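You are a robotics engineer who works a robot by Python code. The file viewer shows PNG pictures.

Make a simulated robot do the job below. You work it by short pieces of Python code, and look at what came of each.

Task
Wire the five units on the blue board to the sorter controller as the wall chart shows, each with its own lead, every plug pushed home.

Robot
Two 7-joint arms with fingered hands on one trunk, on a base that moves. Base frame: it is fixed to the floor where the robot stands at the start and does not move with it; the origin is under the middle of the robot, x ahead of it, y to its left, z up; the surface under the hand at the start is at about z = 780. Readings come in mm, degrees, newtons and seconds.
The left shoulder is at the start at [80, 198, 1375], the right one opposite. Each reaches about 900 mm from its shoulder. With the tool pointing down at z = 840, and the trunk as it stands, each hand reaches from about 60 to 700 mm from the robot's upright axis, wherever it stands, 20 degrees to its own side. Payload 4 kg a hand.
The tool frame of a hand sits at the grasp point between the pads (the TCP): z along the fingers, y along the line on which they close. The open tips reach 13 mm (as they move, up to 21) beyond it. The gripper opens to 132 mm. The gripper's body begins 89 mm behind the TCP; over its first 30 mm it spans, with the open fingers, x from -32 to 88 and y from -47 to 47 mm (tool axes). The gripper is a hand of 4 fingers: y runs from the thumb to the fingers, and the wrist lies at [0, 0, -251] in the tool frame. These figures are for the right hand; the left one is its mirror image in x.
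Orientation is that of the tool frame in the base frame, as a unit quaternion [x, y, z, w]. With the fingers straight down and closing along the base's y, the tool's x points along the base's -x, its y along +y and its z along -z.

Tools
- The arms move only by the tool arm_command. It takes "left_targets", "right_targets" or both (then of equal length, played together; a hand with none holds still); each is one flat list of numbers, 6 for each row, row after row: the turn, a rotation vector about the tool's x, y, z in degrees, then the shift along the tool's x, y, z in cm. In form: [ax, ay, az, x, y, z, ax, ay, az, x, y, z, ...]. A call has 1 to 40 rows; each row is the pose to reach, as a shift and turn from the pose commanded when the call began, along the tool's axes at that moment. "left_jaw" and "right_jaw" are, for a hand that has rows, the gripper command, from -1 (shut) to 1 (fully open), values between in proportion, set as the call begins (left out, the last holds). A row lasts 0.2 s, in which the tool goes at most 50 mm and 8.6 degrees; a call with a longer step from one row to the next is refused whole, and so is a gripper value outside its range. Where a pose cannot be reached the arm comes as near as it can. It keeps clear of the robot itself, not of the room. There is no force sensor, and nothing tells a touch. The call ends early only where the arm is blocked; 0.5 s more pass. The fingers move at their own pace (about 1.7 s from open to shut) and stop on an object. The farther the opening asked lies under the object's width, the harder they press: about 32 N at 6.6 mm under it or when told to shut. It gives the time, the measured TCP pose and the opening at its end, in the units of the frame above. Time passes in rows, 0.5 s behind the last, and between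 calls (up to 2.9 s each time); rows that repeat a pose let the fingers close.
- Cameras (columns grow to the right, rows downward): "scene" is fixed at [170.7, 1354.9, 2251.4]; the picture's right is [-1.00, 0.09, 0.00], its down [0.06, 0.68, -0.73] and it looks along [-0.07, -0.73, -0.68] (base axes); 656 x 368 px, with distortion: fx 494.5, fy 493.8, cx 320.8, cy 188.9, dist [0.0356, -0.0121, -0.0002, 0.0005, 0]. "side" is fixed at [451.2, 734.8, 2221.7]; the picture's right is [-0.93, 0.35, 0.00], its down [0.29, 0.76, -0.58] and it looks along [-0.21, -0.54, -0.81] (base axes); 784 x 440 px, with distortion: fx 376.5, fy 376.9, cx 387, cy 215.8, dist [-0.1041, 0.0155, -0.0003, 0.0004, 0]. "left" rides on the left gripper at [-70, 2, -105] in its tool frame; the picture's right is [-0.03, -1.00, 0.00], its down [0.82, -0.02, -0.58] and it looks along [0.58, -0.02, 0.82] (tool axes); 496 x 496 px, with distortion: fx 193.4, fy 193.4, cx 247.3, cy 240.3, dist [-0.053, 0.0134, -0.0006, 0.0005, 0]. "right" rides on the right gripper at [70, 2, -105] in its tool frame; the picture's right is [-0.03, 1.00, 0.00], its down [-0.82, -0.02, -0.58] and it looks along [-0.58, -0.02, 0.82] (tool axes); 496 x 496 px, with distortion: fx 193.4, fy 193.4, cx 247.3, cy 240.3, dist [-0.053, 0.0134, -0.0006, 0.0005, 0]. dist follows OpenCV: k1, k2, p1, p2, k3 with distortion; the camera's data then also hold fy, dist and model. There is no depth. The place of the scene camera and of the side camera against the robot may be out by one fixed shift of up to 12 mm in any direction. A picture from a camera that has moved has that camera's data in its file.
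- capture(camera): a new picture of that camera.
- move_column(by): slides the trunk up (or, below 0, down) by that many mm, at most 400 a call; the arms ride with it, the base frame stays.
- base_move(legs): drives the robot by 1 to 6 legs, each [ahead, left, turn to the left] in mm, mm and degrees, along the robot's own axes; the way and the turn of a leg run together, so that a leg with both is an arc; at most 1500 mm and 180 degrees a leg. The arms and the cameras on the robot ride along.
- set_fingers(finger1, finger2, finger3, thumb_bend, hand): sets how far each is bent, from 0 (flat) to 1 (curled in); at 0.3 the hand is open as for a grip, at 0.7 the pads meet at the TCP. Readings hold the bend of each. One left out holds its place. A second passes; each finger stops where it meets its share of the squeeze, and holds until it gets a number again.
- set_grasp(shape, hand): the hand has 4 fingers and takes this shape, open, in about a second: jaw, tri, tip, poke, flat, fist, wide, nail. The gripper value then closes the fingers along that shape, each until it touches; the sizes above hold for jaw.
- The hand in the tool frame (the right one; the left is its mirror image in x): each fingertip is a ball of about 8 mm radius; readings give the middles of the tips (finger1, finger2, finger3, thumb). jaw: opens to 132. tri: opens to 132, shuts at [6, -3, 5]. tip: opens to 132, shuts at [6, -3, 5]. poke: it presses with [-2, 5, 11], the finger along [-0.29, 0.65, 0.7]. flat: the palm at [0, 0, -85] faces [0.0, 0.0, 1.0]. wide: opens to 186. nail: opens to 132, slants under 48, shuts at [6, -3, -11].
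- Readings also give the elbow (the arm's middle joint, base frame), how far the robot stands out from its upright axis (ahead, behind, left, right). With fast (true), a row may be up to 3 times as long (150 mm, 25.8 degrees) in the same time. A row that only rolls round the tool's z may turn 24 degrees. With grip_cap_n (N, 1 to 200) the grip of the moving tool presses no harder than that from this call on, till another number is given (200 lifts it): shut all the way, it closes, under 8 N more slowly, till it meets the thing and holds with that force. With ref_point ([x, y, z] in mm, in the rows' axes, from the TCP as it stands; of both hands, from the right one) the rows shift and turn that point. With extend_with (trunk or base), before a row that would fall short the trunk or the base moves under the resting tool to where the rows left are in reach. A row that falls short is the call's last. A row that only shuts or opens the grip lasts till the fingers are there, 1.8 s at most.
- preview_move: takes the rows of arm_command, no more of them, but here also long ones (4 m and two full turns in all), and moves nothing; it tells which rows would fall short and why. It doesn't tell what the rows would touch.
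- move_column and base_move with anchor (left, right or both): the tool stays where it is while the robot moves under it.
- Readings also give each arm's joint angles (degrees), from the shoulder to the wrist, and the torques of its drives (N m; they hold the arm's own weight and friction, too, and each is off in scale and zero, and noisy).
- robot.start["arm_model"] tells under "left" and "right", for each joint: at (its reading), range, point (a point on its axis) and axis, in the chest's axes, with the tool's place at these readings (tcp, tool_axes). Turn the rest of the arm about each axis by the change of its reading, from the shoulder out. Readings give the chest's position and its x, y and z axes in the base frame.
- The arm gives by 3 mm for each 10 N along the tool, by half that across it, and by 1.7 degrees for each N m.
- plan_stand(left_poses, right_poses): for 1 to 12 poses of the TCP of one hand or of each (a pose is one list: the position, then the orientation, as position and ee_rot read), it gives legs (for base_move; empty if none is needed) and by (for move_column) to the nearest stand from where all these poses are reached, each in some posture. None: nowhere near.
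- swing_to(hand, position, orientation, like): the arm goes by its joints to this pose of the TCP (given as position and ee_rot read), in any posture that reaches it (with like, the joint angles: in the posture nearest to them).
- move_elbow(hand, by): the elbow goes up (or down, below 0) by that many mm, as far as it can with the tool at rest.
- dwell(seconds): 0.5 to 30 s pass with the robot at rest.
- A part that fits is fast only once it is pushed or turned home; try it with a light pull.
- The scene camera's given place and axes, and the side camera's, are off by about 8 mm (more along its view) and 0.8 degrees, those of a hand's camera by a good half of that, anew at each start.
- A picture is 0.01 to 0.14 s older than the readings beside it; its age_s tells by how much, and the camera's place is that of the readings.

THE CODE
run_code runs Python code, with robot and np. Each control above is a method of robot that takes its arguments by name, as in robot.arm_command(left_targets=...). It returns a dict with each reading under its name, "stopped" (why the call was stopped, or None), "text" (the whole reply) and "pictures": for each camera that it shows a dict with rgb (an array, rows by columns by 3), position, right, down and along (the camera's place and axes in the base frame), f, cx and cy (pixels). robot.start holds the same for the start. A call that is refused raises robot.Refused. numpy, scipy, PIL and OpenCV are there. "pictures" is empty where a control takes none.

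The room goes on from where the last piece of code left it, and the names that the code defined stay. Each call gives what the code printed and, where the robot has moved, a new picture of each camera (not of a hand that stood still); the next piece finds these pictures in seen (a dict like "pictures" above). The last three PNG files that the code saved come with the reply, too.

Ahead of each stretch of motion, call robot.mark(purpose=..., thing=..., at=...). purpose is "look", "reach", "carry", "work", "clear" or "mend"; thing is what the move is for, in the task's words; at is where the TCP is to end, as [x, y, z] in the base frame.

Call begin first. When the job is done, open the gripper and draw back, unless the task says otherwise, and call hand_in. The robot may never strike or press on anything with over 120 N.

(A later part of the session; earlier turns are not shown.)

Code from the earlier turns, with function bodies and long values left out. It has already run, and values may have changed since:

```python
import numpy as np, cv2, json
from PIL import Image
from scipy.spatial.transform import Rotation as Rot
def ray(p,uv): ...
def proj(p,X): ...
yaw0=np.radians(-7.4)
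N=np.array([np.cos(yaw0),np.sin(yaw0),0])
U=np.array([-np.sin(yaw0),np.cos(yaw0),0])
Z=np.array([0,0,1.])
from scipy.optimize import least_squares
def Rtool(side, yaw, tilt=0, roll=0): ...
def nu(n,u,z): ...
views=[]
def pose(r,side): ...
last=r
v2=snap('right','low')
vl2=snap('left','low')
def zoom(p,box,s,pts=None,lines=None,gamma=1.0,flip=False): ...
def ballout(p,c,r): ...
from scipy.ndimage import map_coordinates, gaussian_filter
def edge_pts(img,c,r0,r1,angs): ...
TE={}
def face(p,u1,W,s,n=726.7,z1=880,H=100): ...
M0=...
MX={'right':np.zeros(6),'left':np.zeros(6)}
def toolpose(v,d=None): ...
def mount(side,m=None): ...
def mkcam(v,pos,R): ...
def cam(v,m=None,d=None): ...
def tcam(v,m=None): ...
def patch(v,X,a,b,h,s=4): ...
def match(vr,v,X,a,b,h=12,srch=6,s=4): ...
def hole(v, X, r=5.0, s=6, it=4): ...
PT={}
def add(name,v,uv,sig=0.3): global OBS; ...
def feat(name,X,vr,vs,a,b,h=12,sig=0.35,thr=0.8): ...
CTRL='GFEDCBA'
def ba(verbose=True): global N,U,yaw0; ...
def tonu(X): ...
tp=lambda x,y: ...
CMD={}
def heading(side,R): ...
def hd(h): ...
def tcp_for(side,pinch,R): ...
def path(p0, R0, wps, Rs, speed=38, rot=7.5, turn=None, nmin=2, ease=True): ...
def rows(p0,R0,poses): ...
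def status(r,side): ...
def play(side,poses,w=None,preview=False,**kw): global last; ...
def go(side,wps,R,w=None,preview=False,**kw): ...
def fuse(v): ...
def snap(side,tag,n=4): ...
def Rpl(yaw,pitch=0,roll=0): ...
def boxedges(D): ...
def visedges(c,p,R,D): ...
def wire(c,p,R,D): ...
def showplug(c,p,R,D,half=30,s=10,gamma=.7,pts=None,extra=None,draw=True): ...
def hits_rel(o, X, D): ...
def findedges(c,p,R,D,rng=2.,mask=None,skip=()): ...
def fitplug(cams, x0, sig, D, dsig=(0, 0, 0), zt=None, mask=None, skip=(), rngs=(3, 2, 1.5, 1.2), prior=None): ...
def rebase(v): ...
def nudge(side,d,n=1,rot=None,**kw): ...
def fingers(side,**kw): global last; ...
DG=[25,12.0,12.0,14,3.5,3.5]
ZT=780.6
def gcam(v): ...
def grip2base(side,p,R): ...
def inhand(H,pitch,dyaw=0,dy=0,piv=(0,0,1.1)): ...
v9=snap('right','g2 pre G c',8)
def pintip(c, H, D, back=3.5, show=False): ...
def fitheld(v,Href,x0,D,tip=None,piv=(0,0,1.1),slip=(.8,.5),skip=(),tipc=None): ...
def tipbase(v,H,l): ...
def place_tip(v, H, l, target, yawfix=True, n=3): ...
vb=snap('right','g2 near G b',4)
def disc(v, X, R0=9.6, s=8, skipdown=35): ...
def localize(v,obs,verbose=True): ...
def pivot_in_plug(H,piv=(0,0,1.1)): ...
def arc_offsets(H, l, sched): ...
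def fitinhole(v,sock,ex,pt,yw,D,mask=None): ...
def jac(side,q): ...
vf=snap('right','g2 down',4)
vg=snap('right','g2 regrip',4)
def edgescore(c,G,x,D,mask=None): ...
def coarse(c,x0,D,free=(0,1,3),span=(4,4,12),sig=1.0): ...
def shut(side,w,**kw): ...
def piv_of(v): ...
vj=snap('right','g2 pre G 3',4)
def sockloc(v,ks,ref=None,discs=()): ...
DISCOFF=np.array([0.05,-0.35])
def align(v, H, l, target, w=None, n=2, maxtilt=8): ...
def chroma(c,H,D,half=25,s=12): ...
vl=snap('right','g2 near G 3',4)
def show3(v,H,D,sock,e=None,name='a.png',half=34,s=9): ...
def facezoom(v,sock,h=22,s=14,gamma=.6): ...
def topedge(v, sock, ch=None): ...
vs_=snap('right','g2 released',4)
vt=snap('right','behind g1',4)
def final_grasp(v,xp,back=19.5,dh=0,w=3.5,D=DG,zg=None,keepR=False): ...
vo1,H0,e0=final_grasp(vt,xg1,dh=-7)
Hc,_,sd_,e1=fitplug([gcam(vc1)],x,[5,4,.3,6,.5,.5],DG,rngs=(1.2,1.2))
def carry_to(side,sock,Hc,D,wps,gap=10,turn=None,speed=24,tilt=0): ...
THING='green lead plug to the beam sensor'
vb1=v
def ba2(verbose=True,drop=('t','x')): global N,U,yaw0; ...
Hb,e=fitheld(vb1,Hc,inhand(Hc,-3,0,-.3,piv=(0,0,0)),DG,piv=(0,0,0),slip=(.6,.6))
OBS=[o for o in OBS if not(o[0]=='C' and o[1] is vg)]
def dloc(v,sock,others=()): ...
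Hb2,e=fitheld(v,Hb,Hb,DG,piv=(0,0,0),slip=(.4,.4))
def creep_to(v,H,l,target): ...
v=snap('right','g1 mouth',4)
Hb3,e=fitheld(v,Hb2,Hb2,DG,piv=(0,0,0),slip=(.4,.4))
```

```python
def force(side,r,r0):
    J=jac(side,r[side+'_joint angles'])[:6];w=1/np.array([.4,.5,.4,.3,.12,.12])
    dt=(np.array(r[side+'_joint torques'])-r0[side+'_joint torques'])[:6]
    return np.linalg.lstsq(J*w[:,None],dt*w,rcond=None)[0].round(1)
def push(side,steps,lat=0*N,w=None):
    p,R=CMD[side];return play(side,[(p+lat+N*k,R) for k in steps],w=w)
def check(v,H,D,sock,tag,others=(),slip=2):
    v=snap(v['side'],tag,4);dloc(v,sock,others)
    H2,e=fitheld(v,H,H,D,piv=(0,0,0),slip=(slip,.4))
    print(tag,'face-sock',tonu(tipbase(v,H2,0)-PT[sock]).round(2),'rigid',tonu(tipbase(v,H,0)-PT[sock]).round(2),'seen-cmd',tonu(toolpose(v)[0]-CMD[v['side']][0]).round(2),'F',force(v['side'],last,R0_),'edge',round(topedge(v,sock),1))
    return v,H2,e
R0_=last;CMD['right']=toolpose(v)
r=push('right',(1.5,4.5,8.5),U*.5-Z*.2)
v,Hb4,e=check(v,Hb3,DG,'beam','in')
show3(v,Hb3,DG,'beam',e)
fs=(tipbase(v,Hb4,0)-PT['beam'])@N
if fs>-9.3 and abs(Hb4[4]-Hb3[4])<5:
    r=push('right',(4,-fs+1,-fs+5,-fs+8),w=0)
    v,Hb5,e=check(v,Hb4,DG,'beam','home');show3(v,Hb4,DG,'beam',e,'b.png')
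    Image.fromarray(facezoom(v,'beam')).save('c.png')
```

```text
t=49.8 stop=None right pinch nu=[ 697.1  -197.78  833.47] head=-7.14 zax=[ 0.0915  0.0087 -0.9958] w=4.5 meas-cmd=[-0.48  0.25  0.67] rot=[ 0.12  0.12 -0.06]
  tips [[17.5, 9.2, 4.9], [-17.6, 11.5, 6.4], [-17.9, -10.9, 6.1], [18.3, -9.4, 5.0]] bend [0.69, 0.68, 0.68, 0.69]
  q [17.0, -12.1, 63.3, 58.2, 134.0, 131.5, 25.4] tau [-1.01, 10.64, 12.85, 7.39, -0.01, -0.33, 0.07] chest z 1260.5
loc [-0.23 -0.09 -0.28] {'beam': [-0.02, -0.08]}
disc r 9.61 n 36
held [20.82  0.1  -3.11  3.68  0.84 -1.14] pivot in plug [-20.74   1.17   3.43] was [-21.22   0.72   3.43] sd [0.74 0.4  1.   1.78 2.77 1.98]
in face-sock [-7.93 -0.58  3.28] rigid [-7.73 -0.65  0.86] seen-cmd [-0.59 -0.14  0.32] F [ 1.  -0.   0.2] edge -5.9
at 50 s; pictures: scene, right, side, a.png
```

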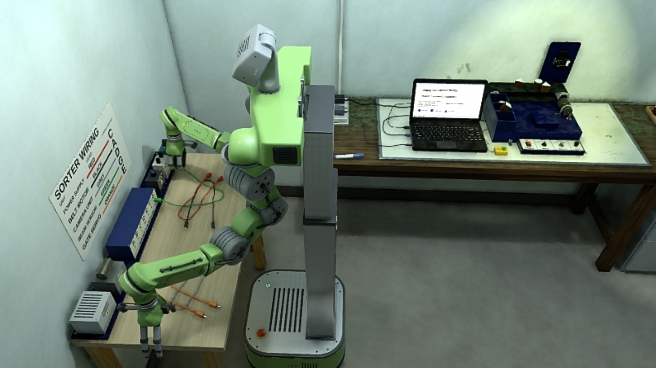

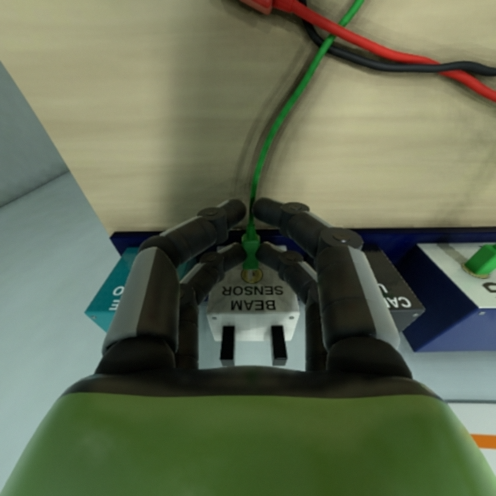

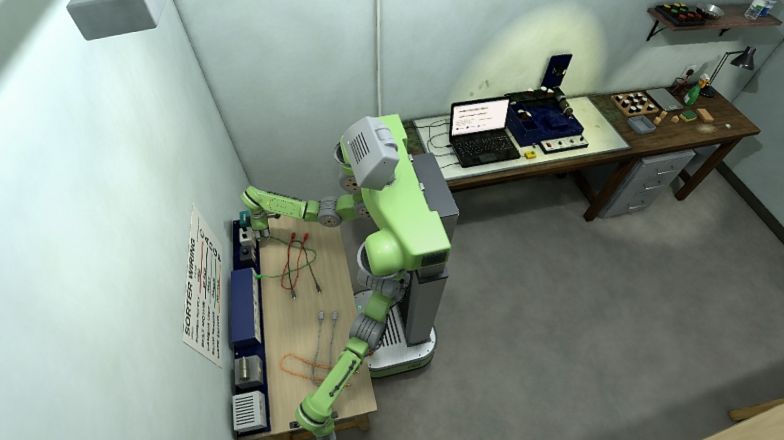

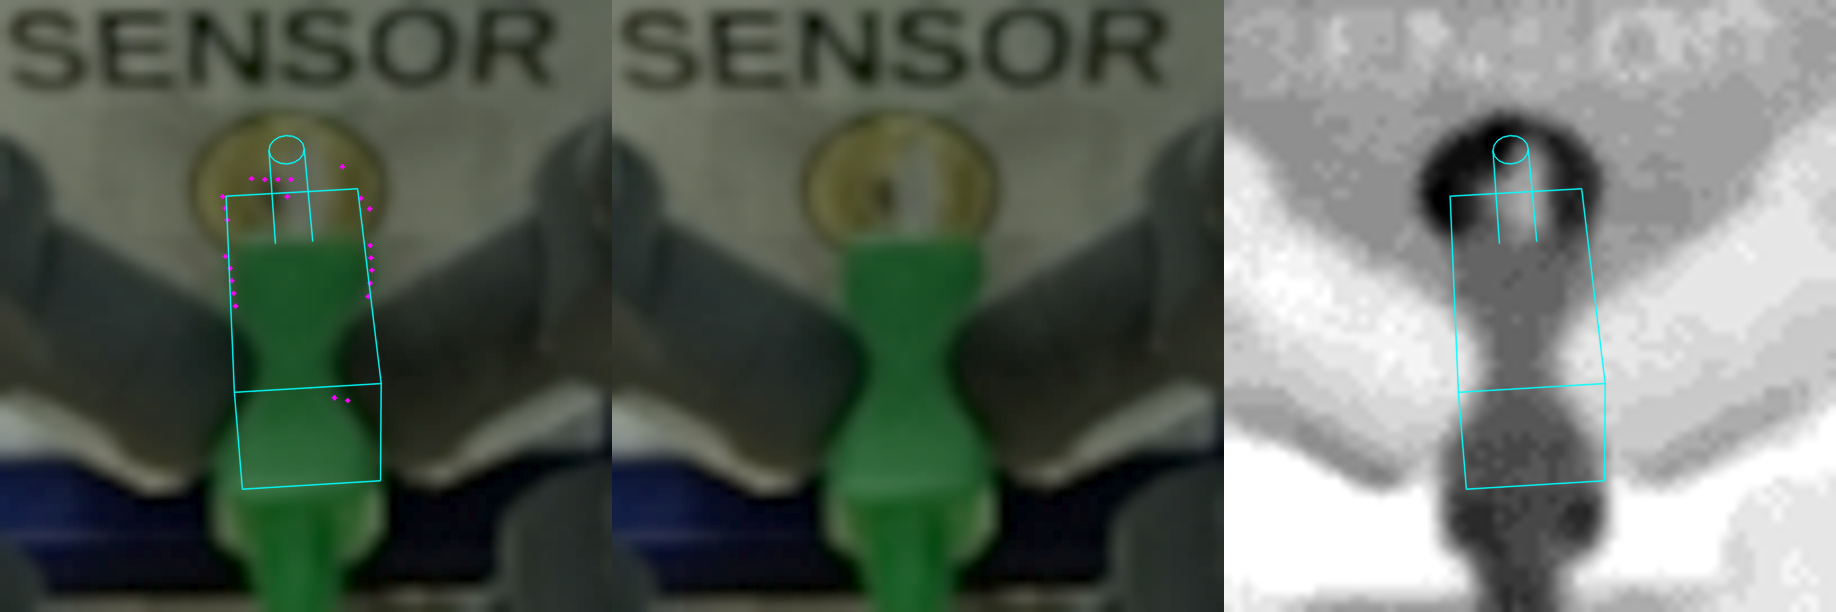

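```python
R=Rtool('right',np.degrees(yaw0)-5);p0=grip2base('right',*CMD['right'])[0]
tg=nu(672,-195,790.5)
robot.mark(purpose='mend',thing='green lead plug, new grip',at=tcp_for('right',tg,R).tolist())
r=go('right',[p0-N*20-Z*5,nu(672,-195,812),tg],R,speed=14)
vf1=snap('right','g1 down',4)
Image.fromarray(zoom(vf1,(170,160,330,320),7,gamma=.7,flip=True)).save('a.png')
```

```text
t=51.7 stop=None right pinch nu=[ 672.84 -194.31  792.32] head=-12.86 zax=[ 0.0061 -0.0039 -1.    ] w=4.0 meas-cmd=[0.81 0.73 1.7 ] rot=[-0.22 -0.35 -0.08]
  tips [[17.5, 9.2, 4.9], [-18.2, 10.0, 6.0], [-17.9, -9.8, 5.1], [18.3, -9.4, 5.0]] bend [0.69, 0.69, 0.69, 0.69]
  q [15.9, -13.0, 59.5, 57.9, 132.1, 131.1, 31.9] tau [-1.41, 9.6, 11.53, 7.12, -0.06, -0.15, 0.13] chest z 1260.5
at 52 s; pictures: scene, right, side, a.png
```

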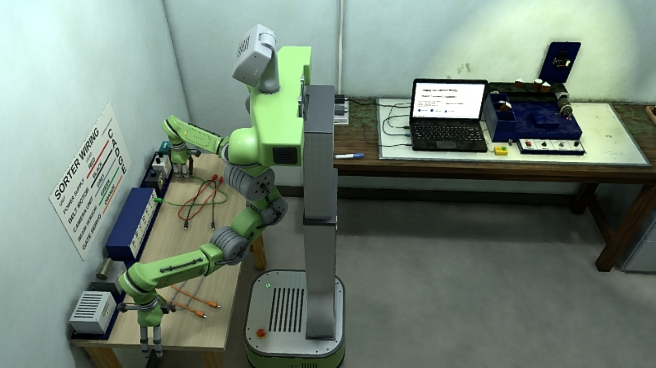

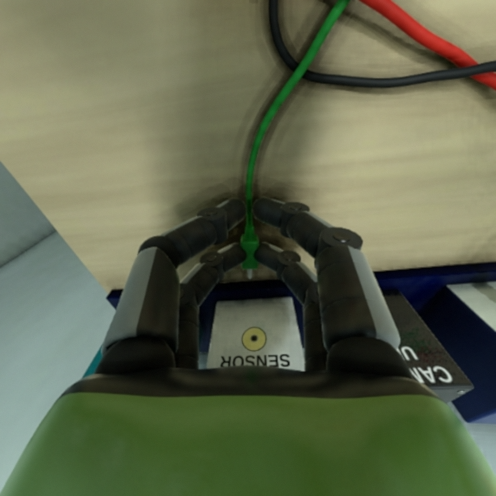

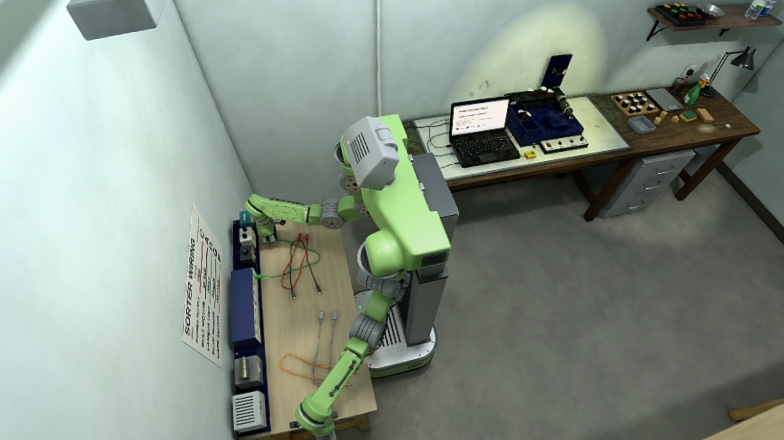

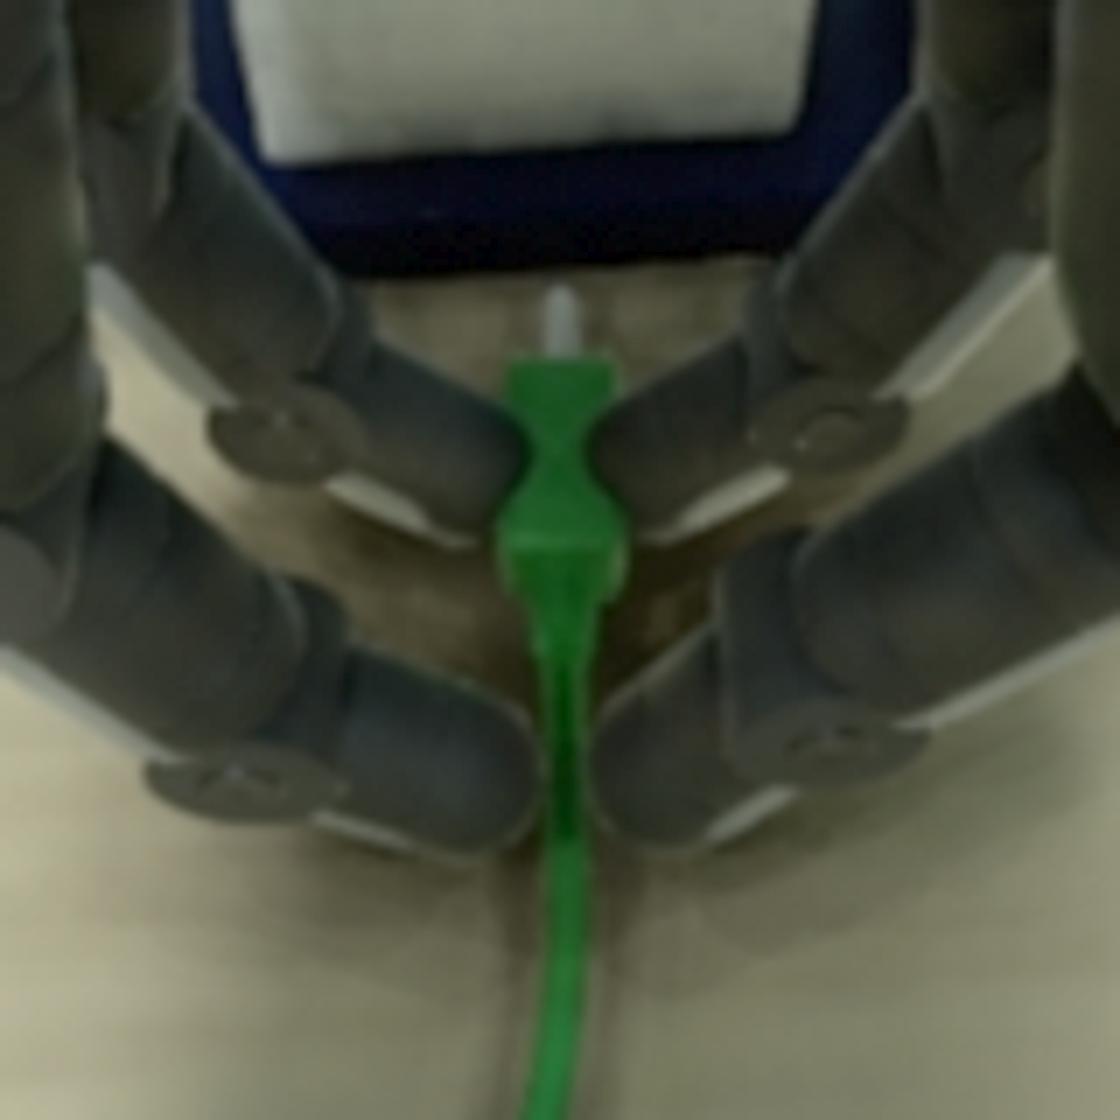

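```python
V={v['tag']:v for v in views}
ims=[]
for v in (vt,vo1,vs_):
    x0=np.r_[PT['G'],np.degrees(yaw0),0,0]
    x,D,sd_,e=fitplug([cam(v)],x0,[.7,.7,.7,2,2,3],[25,12,11.5,14,3.5,3.5],[1,1,1],rngs=(1.5,1.2))
    print(tonu(x[:3]-PT['G']).round(2),x[3:].round(1),D.round(2))
    ims.append(showplug(cam(v),x0[:3],Rpl(*x0[3:]),DG,30,9,pts=e[0]))
Image.fromarray(np.hstack(ims)).save('a.png')
def lum(v):
    q=dict(v);q['rgb']=np.dstack([cv2.cvtColor(v['rgb'],cv2.COLOR_RGB2GRAY)]*3);return q
def nz(im): return cv2.normalize(im,None,0,255,cv2.NORM_MINMAX)
ims=[nz(zoom(lum(v),(cx-10,cy-12,cx+10,cy+12),14,flip=True)) for v,cx,cy in [(vf,252,267),(vf1,250,274),(v9,252,282),(vl,252,286),(V['g1 mouth'],252,280),(V['in'],251,277)]]
Image.fromarray(np.hstack(ims)).save('b.png')
```

```text
[-0.22  0.26 -0.14] [-8.1  1.5  0.9] [24.95 11.63 11.08 14.    3.5   3.5 ]
[ 0.44 -0.34  0.24] [-8.6  1.5  0.4] [24.67 11.41 11.33 14.    3.5   3.5 ]
[-0.19 -0.   -0.12] [-8.  -0.3  0.5] [25.26 12.36 11.07 14.    3.5   3.5 ]
at 52 s; pictures: a.png, b.png
```

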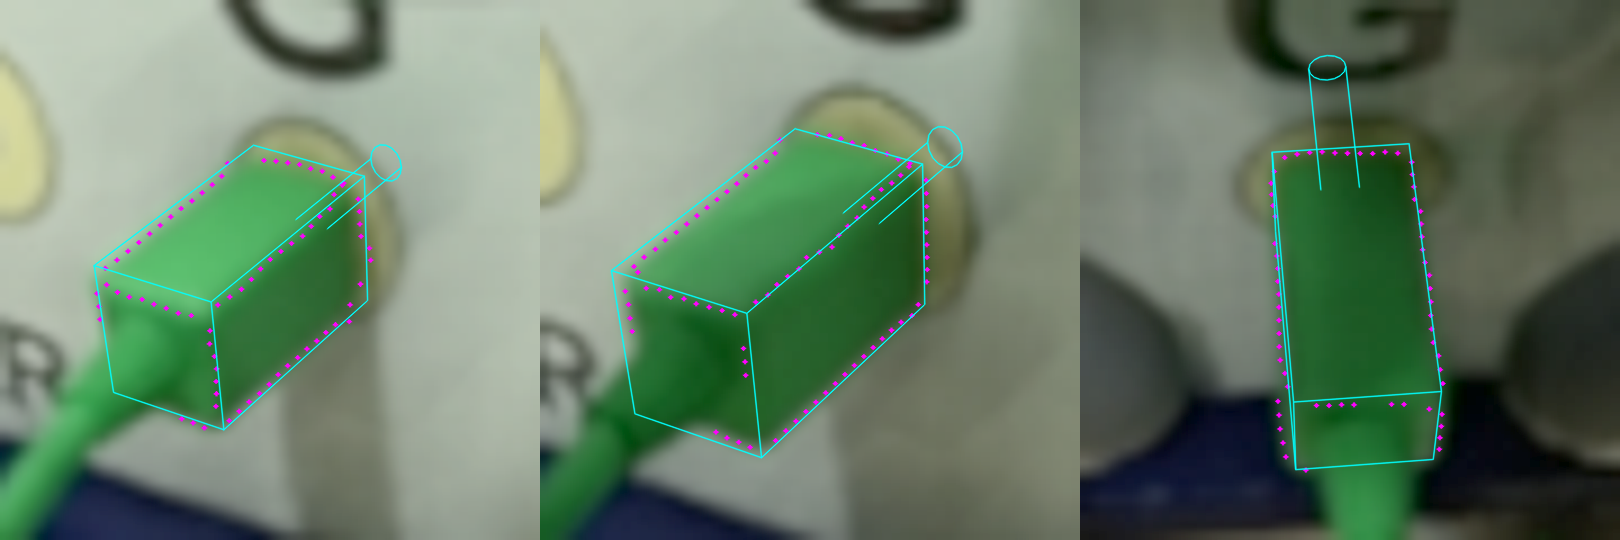

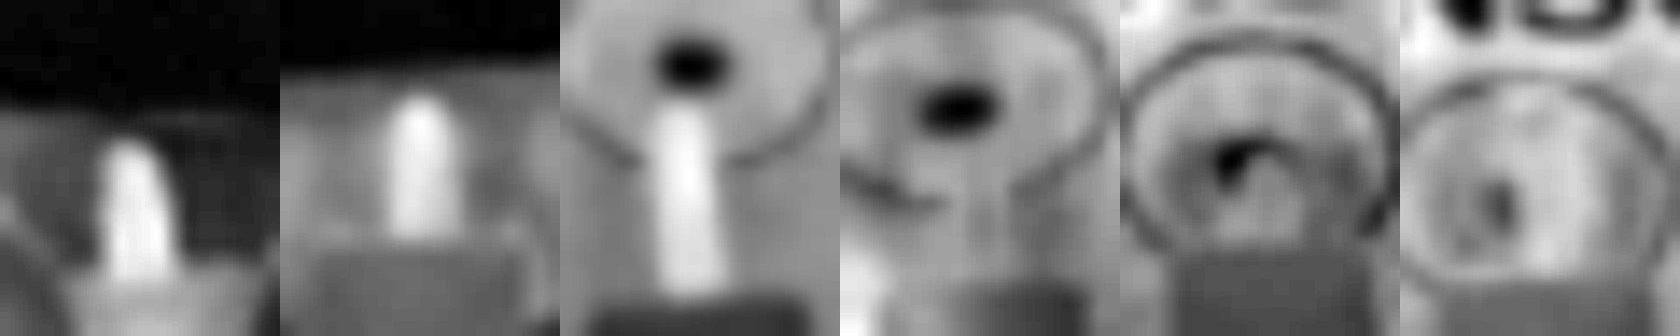

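```python
DG=[25,11.8,11.1,14,3.5,3.5];TILT=-5;ZC=789.0;ZG=788.4
def togrip(v,x,pz=None):
    pg,Rg=grip2base(v['side'],*toolpose(v))
    if pz is not None: pg=np.r_[pg[:2],pz]
    e=Rot.from_matrix(Rg.T@Rpl(*x[3:6])).as_euler('ZYX',degrees=True)
    return np.r_[Rg.T@(x[:3]-pg),e[0],-e[1],e[2]]
def ontable(v,x0,D,span=(4,4,10),rngs=(1.5,1.2),mask=None):
    x0=np.array(x0,float);x0[2]=ZT+D[2]/2+.1
    x=coarse(cam(v),x0,D,span=span)
    x,_,sd_,e=fitplug([cam(v)],x,[5,5,.15,6,.5,.5],D,rngs=rngs,mask=mask);return x,e[0]
def touchz(v):
    # fingertips on the table: the pinch height is known
    pz=grip2base(v['side'],*toolpose(v))[0][2];print('pinch z %.2f'%pz)
    if pz<ZC+.6: v['d']=np.r_[0,0,(ZC-pz)*.8,0,0,0]
pg,Rg=grip2base('right',*toolpose(vf1));h=heading('right',vf1['R'])
xq,e=ontable(vf1,np.r_[pg+Rg@[11,0,0],h,0,0],DG,span=(3,2,5),mask=lambda u,X:-19<X[0]<-3 and abs(X[1])>2);print(togrip(vf1,xq).round(1))
p,R=CMD['right'];R2=Rtool('right',xq[3],TILT);g=xq[:3]-hd(xq[3])*20;g[2]=ZG
r=play('right',[(p,R)]+path(p,R,[tcp_for('right',g,R2)],R2,speed=8),w=24)
v=snap('right','g1 regrip',4);touchz(v)
xq,e=ontable(v,xq,DG);H0=togrip(v,xq);print(H0.round(2),pivot_in_plug(H0,(0,0,0)).round(2))
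Image.fromarray(np.hstack([showplug(cam(v),xq[:3],Rpl(*xq[3:]),DG,50,8,pts=e),showplug(cam(v),xq[:3],Rpl(*xq[3:]),DG,50,8,draw=False)])).save('a.png')
```

```text
[16.  -0.5 -6.4  3.  -0.3  0.3]
t=53.3 stop=None right pinch nu=[ 668.64 -195.45  789.71] head=-9.76 zax=[-0.084  -0.0002 -0.9965] w=25.1 meas-cmd=[-0.01 -0.09  1.25] rot=[-0.19 -0.18  0.03]
  tips [[17.7, 20.3, 5.3], [-17.8, 19.8, 4.5], [-18.5, -20.0, 4.5], [18.6, -19.9, 4.5]] bend [0.63, 0.63, 0.63, 0.62]
  q [15.6, -9.4, 60.9, 50.6, 127.8, 135.8, 25.6] tau [-0.65, 11.27, 12.27, 6.66, -0.21, -0.02, 0.06] chest z 1260.5
pinch z 790.32
[19.87 -1.09 -2.42 -6.31  4.6   0.69] [-19.61  -1.05   4.02]
at 53 s; pictures: scene, right, side, a.png
```

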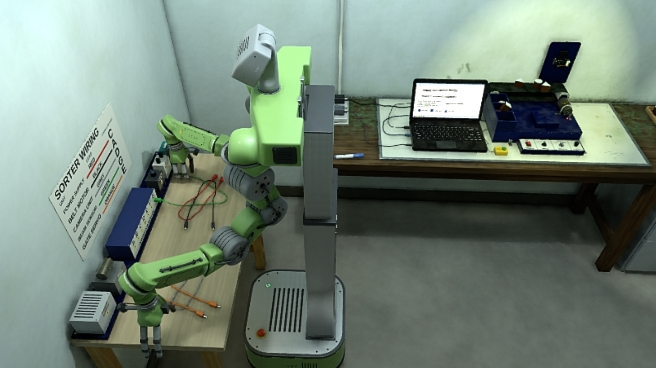

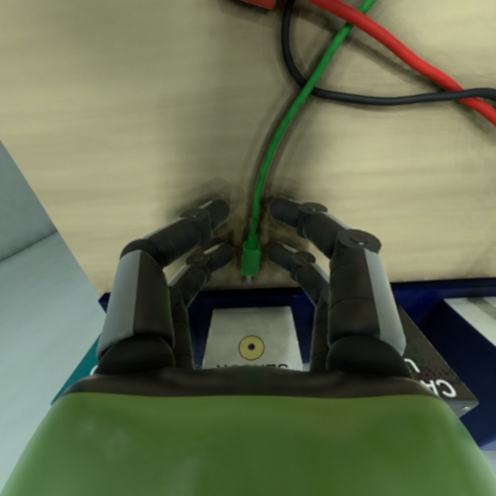

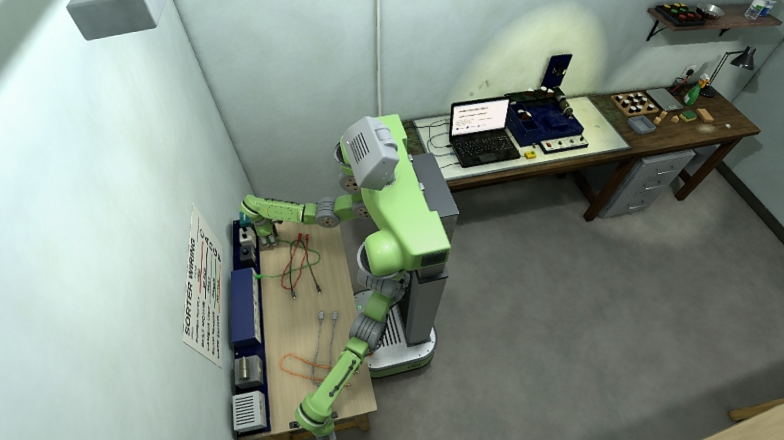

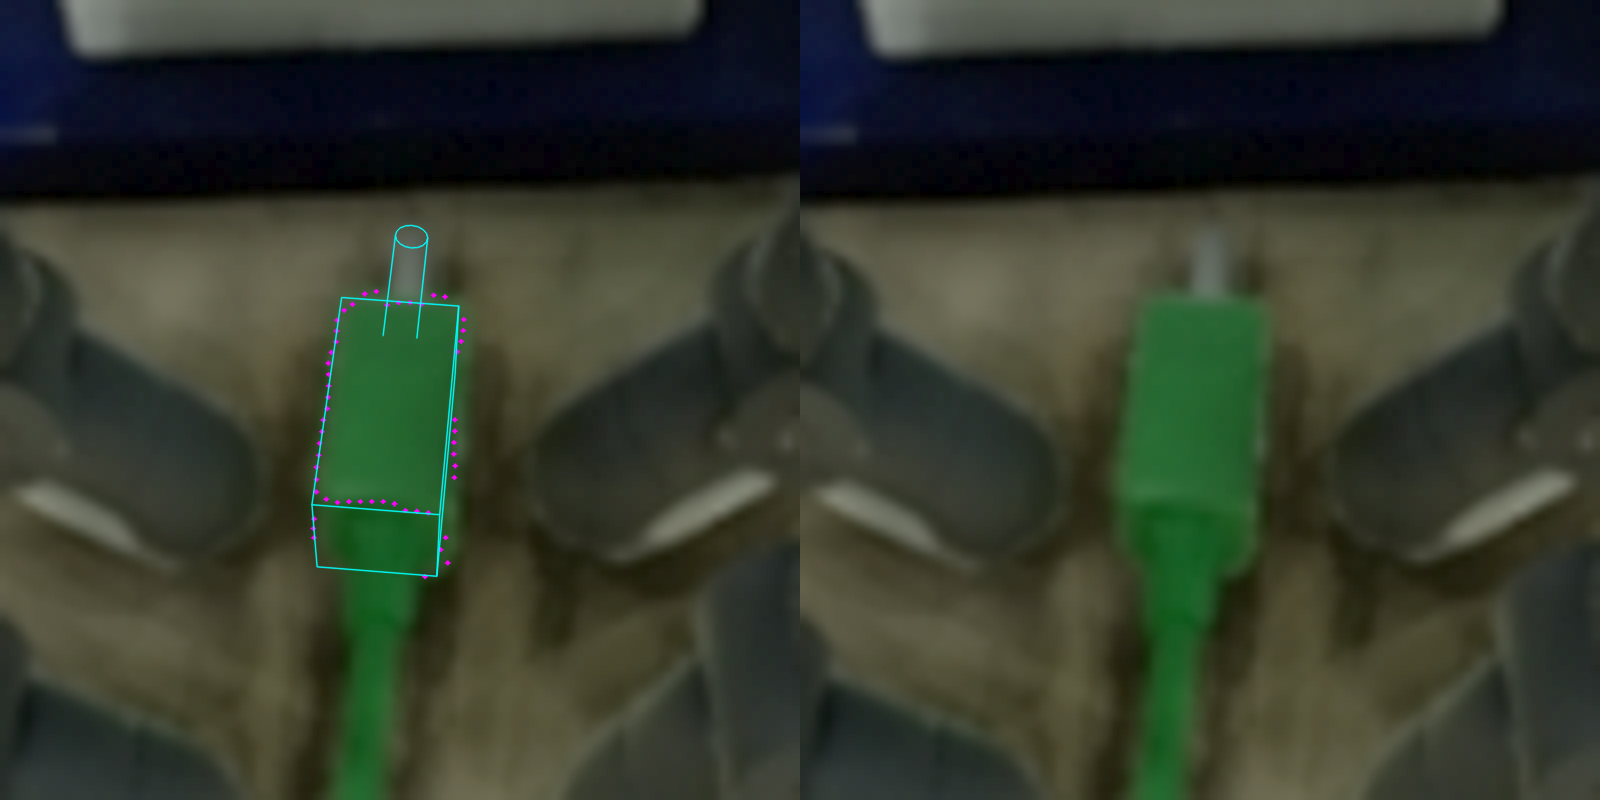

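```python
r=nudge('right',-Z*2.2)
r=shut('right',0)
v=snap('right','g1 closed 2',4);touchz(v)
pg,Rg=grip2base('right',*toolpose(v));h=heading('right',v['R'])
fm=lambda u,X:X[0]<-12 and X[0]>-24.9 and abs(X[1])>2
xq,e=ontable(v,np.r_[pg+Rg@[20,0,0],h,0,0],DG,span=(2,2,4),rngs=(1.2,1.2),mask=fm);Hc=togrip(v,xq);print(Hc.round(2),pivot_in_plug(Hc,(0,0,0)).round(2))
vcl=v
def carry_to(side,sock,Hc,D,wps,gap=7,turn=None,speed=24,tilt=TILT):
    R=Rtool(side,np.degrees(yaw0),tilt);Rg=R@Rtool(side,0).T
    tg=PT[sock]-N*gap-Rg@(np.array([Hc[0],0,Hc[2]])+Rpl(0,Hc[4])[:,0]*D[3])
    robot.mark(purpose='carry',thing=THING,at=tcp_for(side,tg,R).tolist())
    return go(side,list(wps(tg))+[tg],R,speed=speed,turn=turn)
p0=grip2base('right',*CMD['right'])[0]
r=carry_to('right','beam',Hc,DG,lambda tg:[p0+Z*25+N*4,tg-N*6],speed=16)
v=snap('right','g1 pre 2',4);localize(v,{'beam':hole(v,PT['beam'])})
Hb,e2=fitheld(v,Hc,Hc,DG,piv=(0,0,0),slip=(.5,.4))
print('tip-sock',tonu(tipbase(v,Hb,13.3)-PT['beam']).round(2),disc(v,PT['beam']))
show3(v,Hb,DG,'beam',e2)
Image.fromarray(np.hstack([showplug(cam(vcl),xq[:3],Rpl(*xq[3:]),DG,40,8,pts=e),showplug(cam(vcl),xq[:3],Rpl(*xq[3:]),DG,40,8,draw=False)])).save('b.png')
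```

```text
t=53.8 stop=None right pinch nu=[ 668.64 -195.8   789.21] head=-9.54 zax=[-0.0779 -0.0021 -0.997 ] w=25.1 meas-cmd=[-0.06 -0.5   2.85] rot=[-0.27 -0.53  0.26]
  tips [[17.7, 20.3, 5.3], [-17.8, 19.8, 4.5], [-18.5, -20.0, 4.5], [18.6, -19.9, 4.5]] bend [0.63, 0.63, 0.63, 0.62]
  q [15.6, -9.3, 60.4, 50.9, 128.2, 135.3, 25.9] tau [-0.4, 10.1, 10.11, 5.42, -0.21, -0.46, 0.08] chest z 1261.0
t=55.3 stop=None right pinch nu=[ 669.74 -195.79  790.22] head=-9.66 zax=[-0.0778 -0.004  -0.997 ] w=0.0 meas-cmd=[ 1.05 -0.45  3.85] rot=[-0.39 -0.53  0.15]
  tips [[18.7, 5.4, 7.8], [-18.0, 13.7, 5.2], [-17.9, -14.5, 4.7], [18.1, -4.9, 7.6]] bend [0.7, 0.67, 0.67, 0.7]
  q [15.7, -9.2, 60.4, 51.0, 128.2, 135.1, 25.9] tau [-1.06, 9.16, 9.96, 5.45, -0.18, -0.09, 0.09] chest z 1260.9
pinch z 789.89
[20.88 -1.99 -2.   -3.7   4.5   0.67] [-20.74   0.68   3.64]
t=57.2 stop=None right pinch nu=[ 684.67 -198.63  833.44] head=-8.16 zax=[-0.0878 -0.0037 -0.9961] w=0.0 meas-cmd=[ 0.36 -1.28  0.75] rot=[-0.24  0.04 -0.36]
  tips [[18.1, 4.5, 6.8], [-18.1, 10.0, 4.0], [-17.9, -12.1, 3.8], [18.2, -1.6, 4.2]] bend [0.71, 0.69, 0.68, 0.7]
  q [15.3, -6.9, 68.4, 43.7, 122.8, 142.1, 19.4] tau [-0.88, 11.97, 10.82, 7.93, -0.41, 0.2, -0.04] chest z 1260.7
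loc [-0.78  0.78 -0.83] {'beam': [0.13, -0.22]}
held [20.8  -1.51 -1.36 -1.69  6.36  0.33] pivot in plug [-20.56   0.91   3.65] was [-20.74   0.68   3.64] sd [0.31 0.29 0.37 1.6  1.01 1.73]
tip-sock [-8.12 -2.72  1.49] (array([251.96713508, 290.49611213]), np.float64(9.574212024727606), 36)
at 57 s; pictures: scene, right, side, a.png, b.png
```

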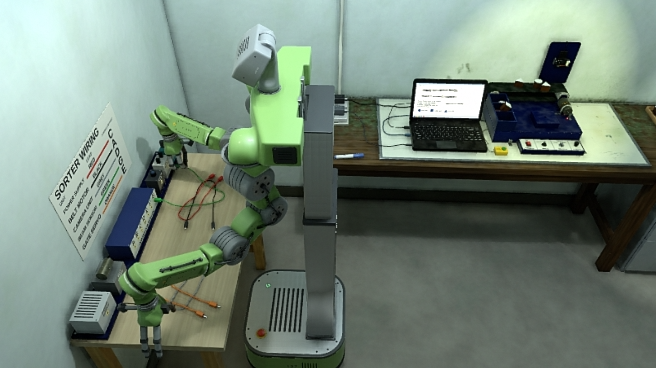

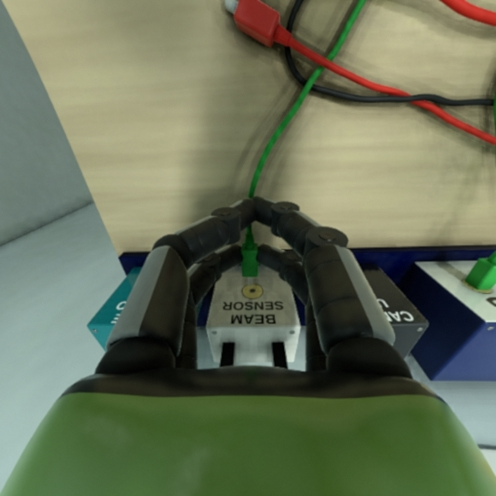

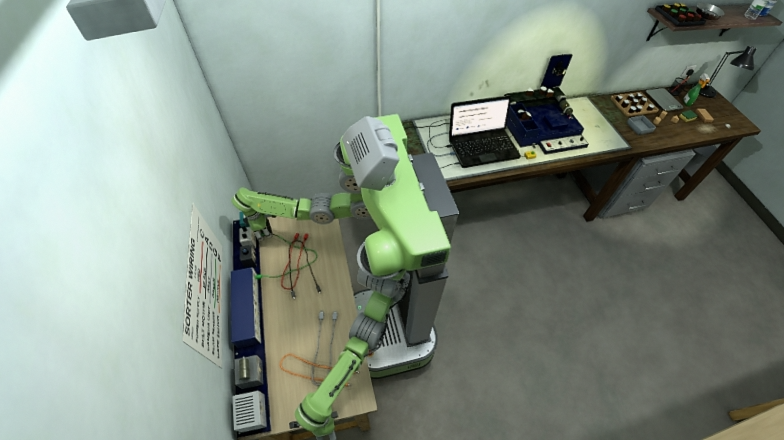

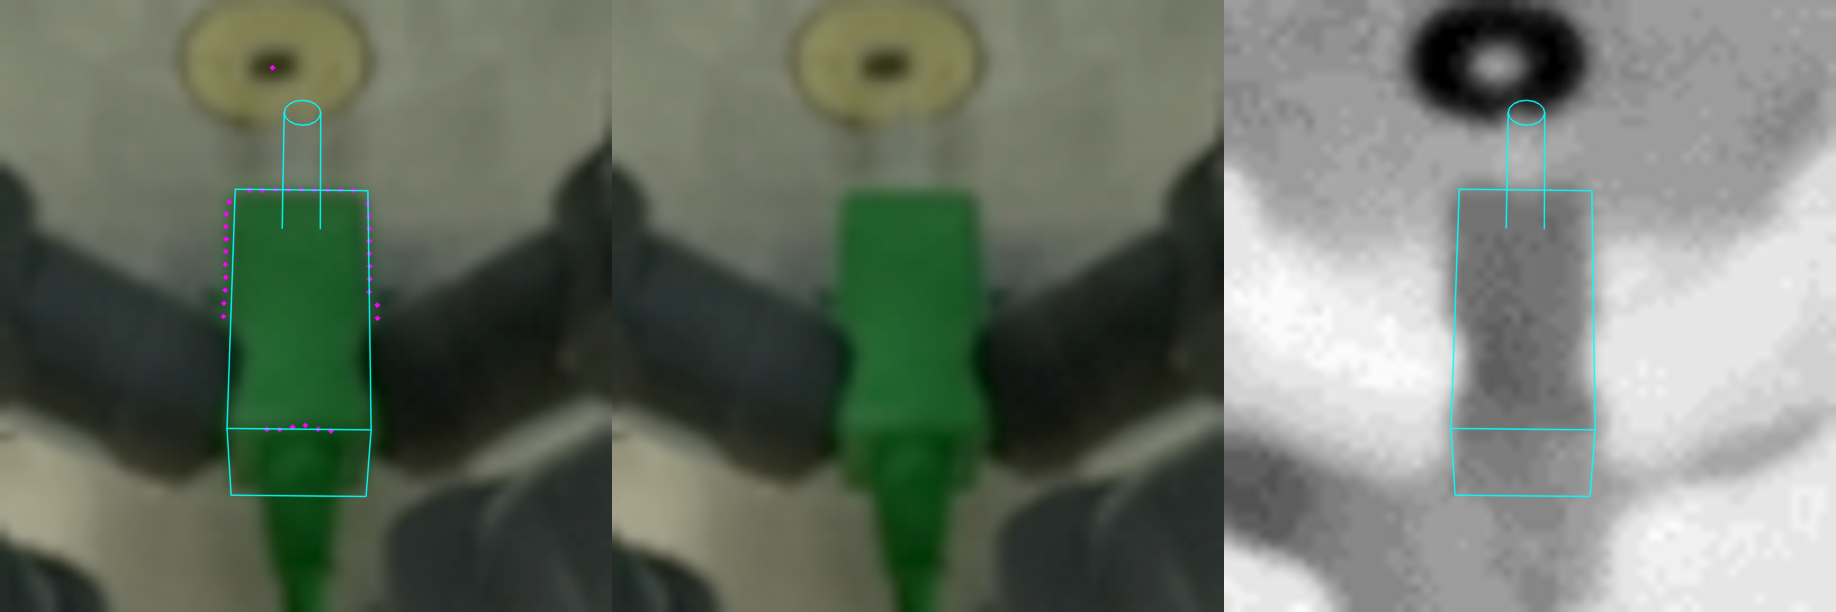

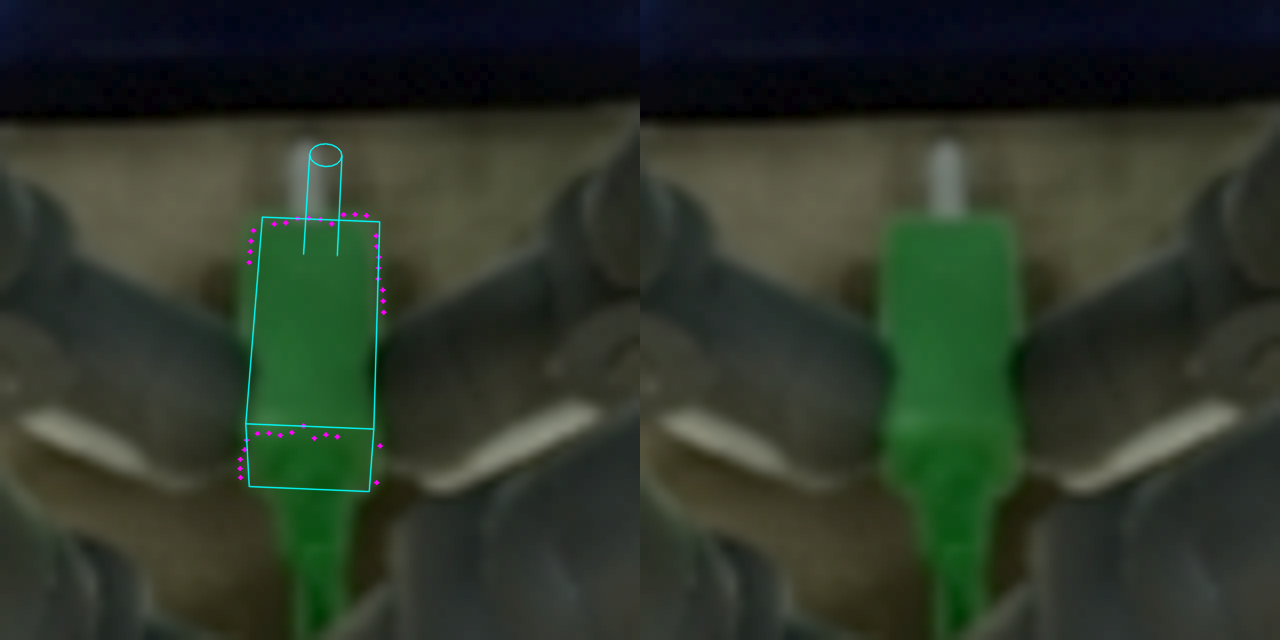

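```python
def centroid_obs(c,H,D,col,stations):
    # middle of the plug's colour across the plug at given stations (x, z, half width) in the plug frame
    im=c['rgb'].astype(float);R=Rpl(*H[3:]);out=[]
    for x,z,hw in stations:
        ys=np.arange(-hw-3.5,hw+3.51,.1);pr=0
        for dx in (-.7,0,.7):
            uv=proj(c,H[:3]+np.c_[np.full(len(ys),x+dx),ys,np.full(len(ys),z)]@R.T)
            pr=pr+np.stack([map_coordinates(im[...,k],[uv[:,1],uv[:,0]],order=1) for k in range(3)],1)/3
        s=col(pr);mid=np.median(s[np.abs(ys)<hw*.5]);e=[]
        for sg in (-1,1):
            yy=ys[ys*sg>=0][::sg];ss=s[ys*sg>=0][::sg];bg=np.median(ss[-10:])
            if abs(mid-bg)<6: break
            t=(ss-bg)/(mid-bg);j=np.where((t[:-1]>=.5)&(t[1:]<.5))[0]
            if not len(j): break
            j=j[np.argmin(np.abs(np.abs(yy[j])-hw))];e.append(yy[j]+(yy[j+1]-yy[j])*(t[j]-.5)/(t[j]-t[j+1]))
        if len(e)==2 and abs((e[1]-e[0])/2-hw)<1.6: out.append((np.array([x,0,z]),proj(c,H[:3]+R@[x,np.mean(e),z])))
    return out
COL={'green':lambda p:p[:,1]-p[:,0],'red':lambda p:p[:,0]-p[:,1],'orange':lambda p:p[:,0]-p[:,2],'black':lambda p:p.mean(1),'grey':lambda p:p[:,2]-p[:,0]}
CUR='green'
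def fitheld(v,Href,x0,D,tip=None,piv=(0,0,0),slip=(.6,.4),tipc=None,quiet=False):
    c=gcam(v);piv=np.array(piv,float);l0=Rpl(*Href[3:]).T@(piv-Href[:3]);H=np.array(x0,float)
    def mask(u,X): return abs(X[0]-l0[0])<7.5 and abs(X[1])>3
    for rng in ((2.5,1.5),(1.2,)):
        co=centroid_obs(c,H,D,COL[CUR],[(-2.5,D[2]/2,D[1]/2),(-5,D[2]/2,D[1]/2),(-7.5,D[2]/2,D[1]/2),(-D[0]-7,0,3.2),(-D[0]-9,0,2.9)])
        def prior(x):
            R=Rpl(*x[3:6]);l=R.T@(piv-x[:3]);o=[(l[0]-l0[0])/slip[0],(l[2]-l0[2])/slip[1]]
            o+=[(proj(c,x[:3]+R@X)-uv)[0]/.2 for X,uv in co]
            if tip is not None: o+=list((proj(c,x[:3]+R[:,0]*tipc)-tip)/[.15,.2])
            return np.array(o)
        H,D2,sd_,e=fitplug([c],H,[5,3,5,4,15,1],D,dsig=(0,1,0),mask=mask,prior=prior,rngs=rng)
    l=Rpl(*H[3:]).T@(piv-H[:3])
    if not quiet: print('held',H.round(2),'pivot',l.round(2),'was',l0.round(2),'W %.1f'%D2[1],'nco',len(co),'sd',sd_[:6].round(2))
    return H,np.vstack([e[0]]+[uv for _,uv in co])
def tipfit(v,H,D,sock,tipc=13.3,rp=1.75,rh=2.2,name=None,flat=False):
    c=cam(v);g=gcam(v);h0=proj(c,PT[sock]);R=Rpl(*H[3:]);T=H[:3]+R[:,0]*tipc;t0=proj(g,T)
    ax=proj(g,T-R[:,0]*3)-t0;ax/=np.linalg.norm(ax);pr=np.linalg.norm(proj(g,T+R[:,1]*rp)-t0)
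    eb=np.linalg.norm(proj(g,T+R[:,2]*rp)-t0) if flat else pr
    A=np.linalg.inv(np.array([proj(c,PT[sock]+U*rh)-h0,proj(c,PT[sock]+Z*rh)-h0]).T)
    x0,y0=np.round(h0).astype(int);W=9;k=5
    Y=cv2.cvtColor(v['rgb'],cv2.COLOR_RGB2GRAY).astype(float)[y0-W:y0+W+1,x0-W:x0+W+1]
    gx=(np.arange((2*W+1)*k)-k//2)/k-W;XX,YY=np.meshgrid(gx+x0,gx+y0);Pq=np.stack([XX,YY],-1);px=Pq[k//2::k,k//2::k]
    m=np.linalg.norm((px-h0)@A.T,axis=-1)<(rh+3.2)/rh
    sig=lambda d:1/(1+np.exp(np.clip(d/.08,-30,30)))
    def model(x):
        hl=sig((np.linalg.norm((Pq-h0-x[2:4])@A.T,axis=-1)-1)*2.5)
        q=Pq-t0-x[:2];s=q@ax;w=q@[-ax[1],ax[0]];pin=sig(np.hypot(np.minimum(s,0)*pr/eb,w)-pr)
        bl=lambda a:gaussian_filter(a,x[4]*k)[k//2::k,k//2::k]
        bg=bl((1-pin)*(1-hl));B=np.stack([bg,bg*(px[...,0]-x0),bg*(px[...,1]-y0),bl((1-pin)*hl),bl(pin)],-1)
        co=np.linalg.lstsq(np.vstack([B[m],[0,0,0,1.5,0]]),np.r_[Y[m],1.5*.15*np.median(Y[m])],rcond=None)[0];return B@co
    sn=.05*np.median(Y[m])
    res=lambda x:np.r_[(model(x)-Y)[m]/sn,x[:2]/1.0,x[2:4]/.15,(x[4]-.65)/.1]
    s=min([least_squares(res,[a,b,0,0,.65],diff_step=None,x_scale=1,jac='3-point',max_nfev=15) for a,b in [(0,0),(0,1)]],key=lambda s:s.cost)
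    sd_=np.sqrt(np.diag(np.linalg.inv(s.jac.T@s.jac)))
    print('tipfit px',s.x.round(2),'sd',sd_[:2].round(2),'rms %.2f'%np.sqrt(2*s.cost/m.sum()))
    if name:
        im=np.hstack([np.rot90(Y,2),np.rot90(np.where(m,model(s.x),Y),2)]);Image.fromarray(nz(cv2.resize(im,None,fx=20,fy=20,interpolation=cv2.INTER_CUBIC)).astype(np.uint8)).save(name)
    return t0+s.x[:2]-s.x[2:4],sd_[:2]
DG[1]=12.2
vm_=V['g1 mouth'];Ht,_=fitheld(vm_,Hb3,Hb3,DG);uv,sdv=tipfit(vm_,Ht,DG,'beam',name='c.png')
Ht,_=fitheld(vm_,Hb3,Ht,DG,tip=uv,tipc=13.3);print('old mouth tip-sock',tonu(tipbase(vm_,Ht,13.3)-PT['beam']).round(2))
Hb,e2=fitheld(v,Hc,Hb,DG)
print('tip-sock',tonu(tipbase(v,Hb,13.3)-PT['beam']).round(2))
show3(v,Hb,DG,'beam',e2)
```

```text
held [21.03 -0.15 -5.19  0.68 -4.96 -1.03] pivot [-21.4    0.34   3.36] was [-21.22   0.72   3.43] W 12.0 nco 5 sd [0.36 0.14 0.41 0.31 0.96 0.97]
tipfit px [ 0.48 -0.49  0.18  0.01  0.83] sd [0.07 0.09] rms 1.36
held [21.06  0.01 -5.49  0.95 -5.95  0.2 ] pivot [-21.51   0.35   3.28] was [-21.22   0.72   3.43] W 12.0 nco 5 sd [0.36 0.08 0.35 0.2  0.54 0.75]
old mouth tip-sock [-2.08 -0.61  0.65]
held [20.85 -0.98 -1.42 -0.09  6.27  0.19] pivot [-20.57   0.96   3.68] was [-20.74   0.68   3.64] W 12.5 nco 5 sd [0.33 0.13 0.38 0.32 0.96 0.95]
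tip-sock [-8.07 -1.83  1.4 ]
at 57 s; pictures: c.png, a.png
```

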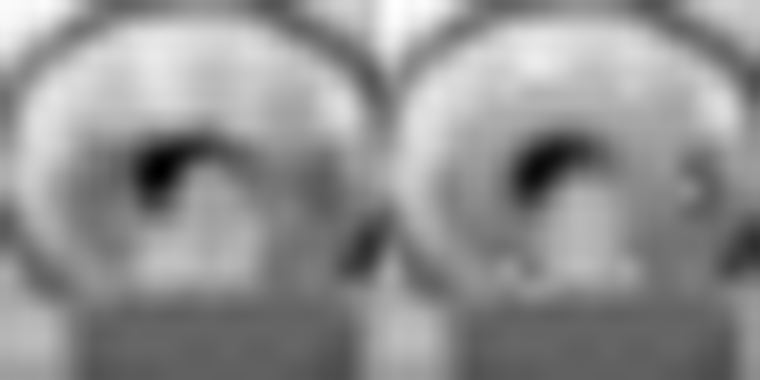

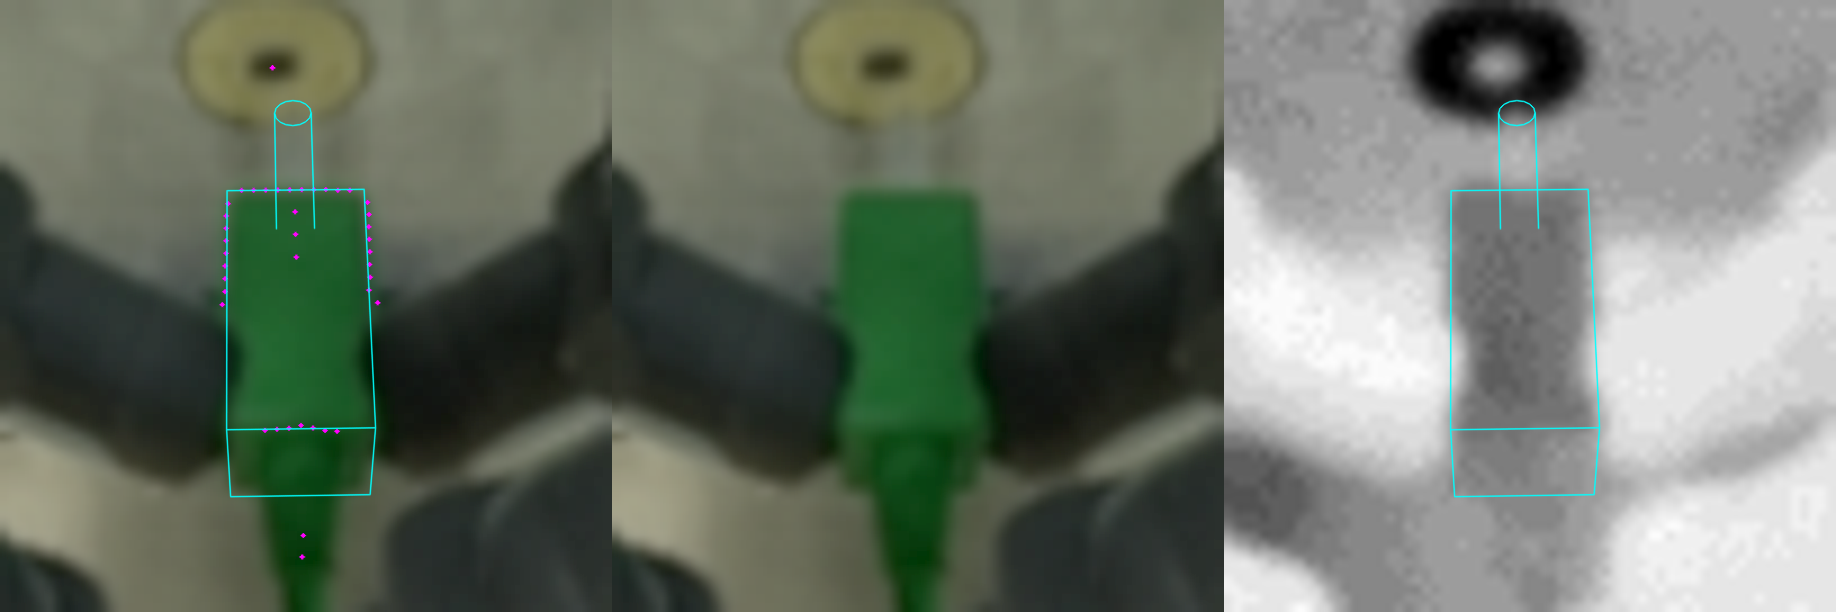

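```python
def mouth(v,H,D,sock,tipc=13.3,gap=2.8,others=(),**kw):
    side=v['side']
    creep_to(v,H,tipc,PT[sock]-N*gap)
    v=snap(side,sock+' mouth',6);dloc(v,sock,others)
    H1,e=fitheld(v,H,H,D,slip=(.3,.2),quiet=True);a=tonu(tipbase(v,H1,tipc)-PT[sock])
    uv,sdv=tipfit(v,H1,D,sock,tipc=tipc,name='c.png',**kw)
    H2,e=fitheld(v,H,H1,D,tip=uv,tipc=tipc,slip=(.3,.2))
    print('tip-sock: rigid',tonu(tipbase(v,H,tipc)-PT[sock]).round(2),'body',a.round(2),'with tip',tonu(tipbase(v,H2,tipc)-PT[sock]).round(2),'seen-cmd',tonu(toolpose(v)[0]-CMD[side][0]).round(2))
    show3(v,H2,D,sock,e);return v,H2
robot.mark(purpose='work',thing='green lead plug into the beam sensor',at=(PT['beam']-N*39+Z*7).tolist())
v,Hb2=mouth(v,Hb,DG,'beam')
```

```text
t=58.1 stop=None right pinch nu=[ 690.28 -196.76  831.14] head=-7.82 zax=[-0.0877 -0.0059 -0.9961] w=0.0 meas-cmd=[ 1.07 -0.85 -0.59] rot=[-0.03 -0.03  0.31]
  tips [[18.1, 4.5, 6.8], [-18.1, 10.0, 4.0], [-17.9, -12.1, 3.8], [18.2, -1.6, 4.2]] bend [0.71, 0.69, 0.68, 0.7]
  q [14.9, -5.7, 67.3, 43.4, 123.7, 141.1, 20.3] tau [-0.87, 12.36, 12.6, 7.07, -0.15, -0.19, 0.07] chest z 1260.7
loc [-0.3   0.81 -0.28] {'beam': [0.14, -0.08]}
disc r 9.48 n 36
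tipfit px [-0.51 -0.2  -0.2  -0.09  0.86] sd [0.21 0.12] rms 0.73
held [20.87 -1.14 -1.45 -0.49  6.08 -0.95] pivot [-20.61   0.9    3.67] was [-20.57   0.96   3.68] W 12.4 nco 5 sd [0.2  0.08 0.21 0.2  0.55 0.72]
tip-sock: rigid [-2.58  0.72 -0.4 ] body [-2.58  0.7  -0.33] with tip [-2.56  0.47 -0.48] seen-cmd [ 0.19  0.33 -0.52]
at 58 s; pictures: scene, right, side, c.png, a.png
```

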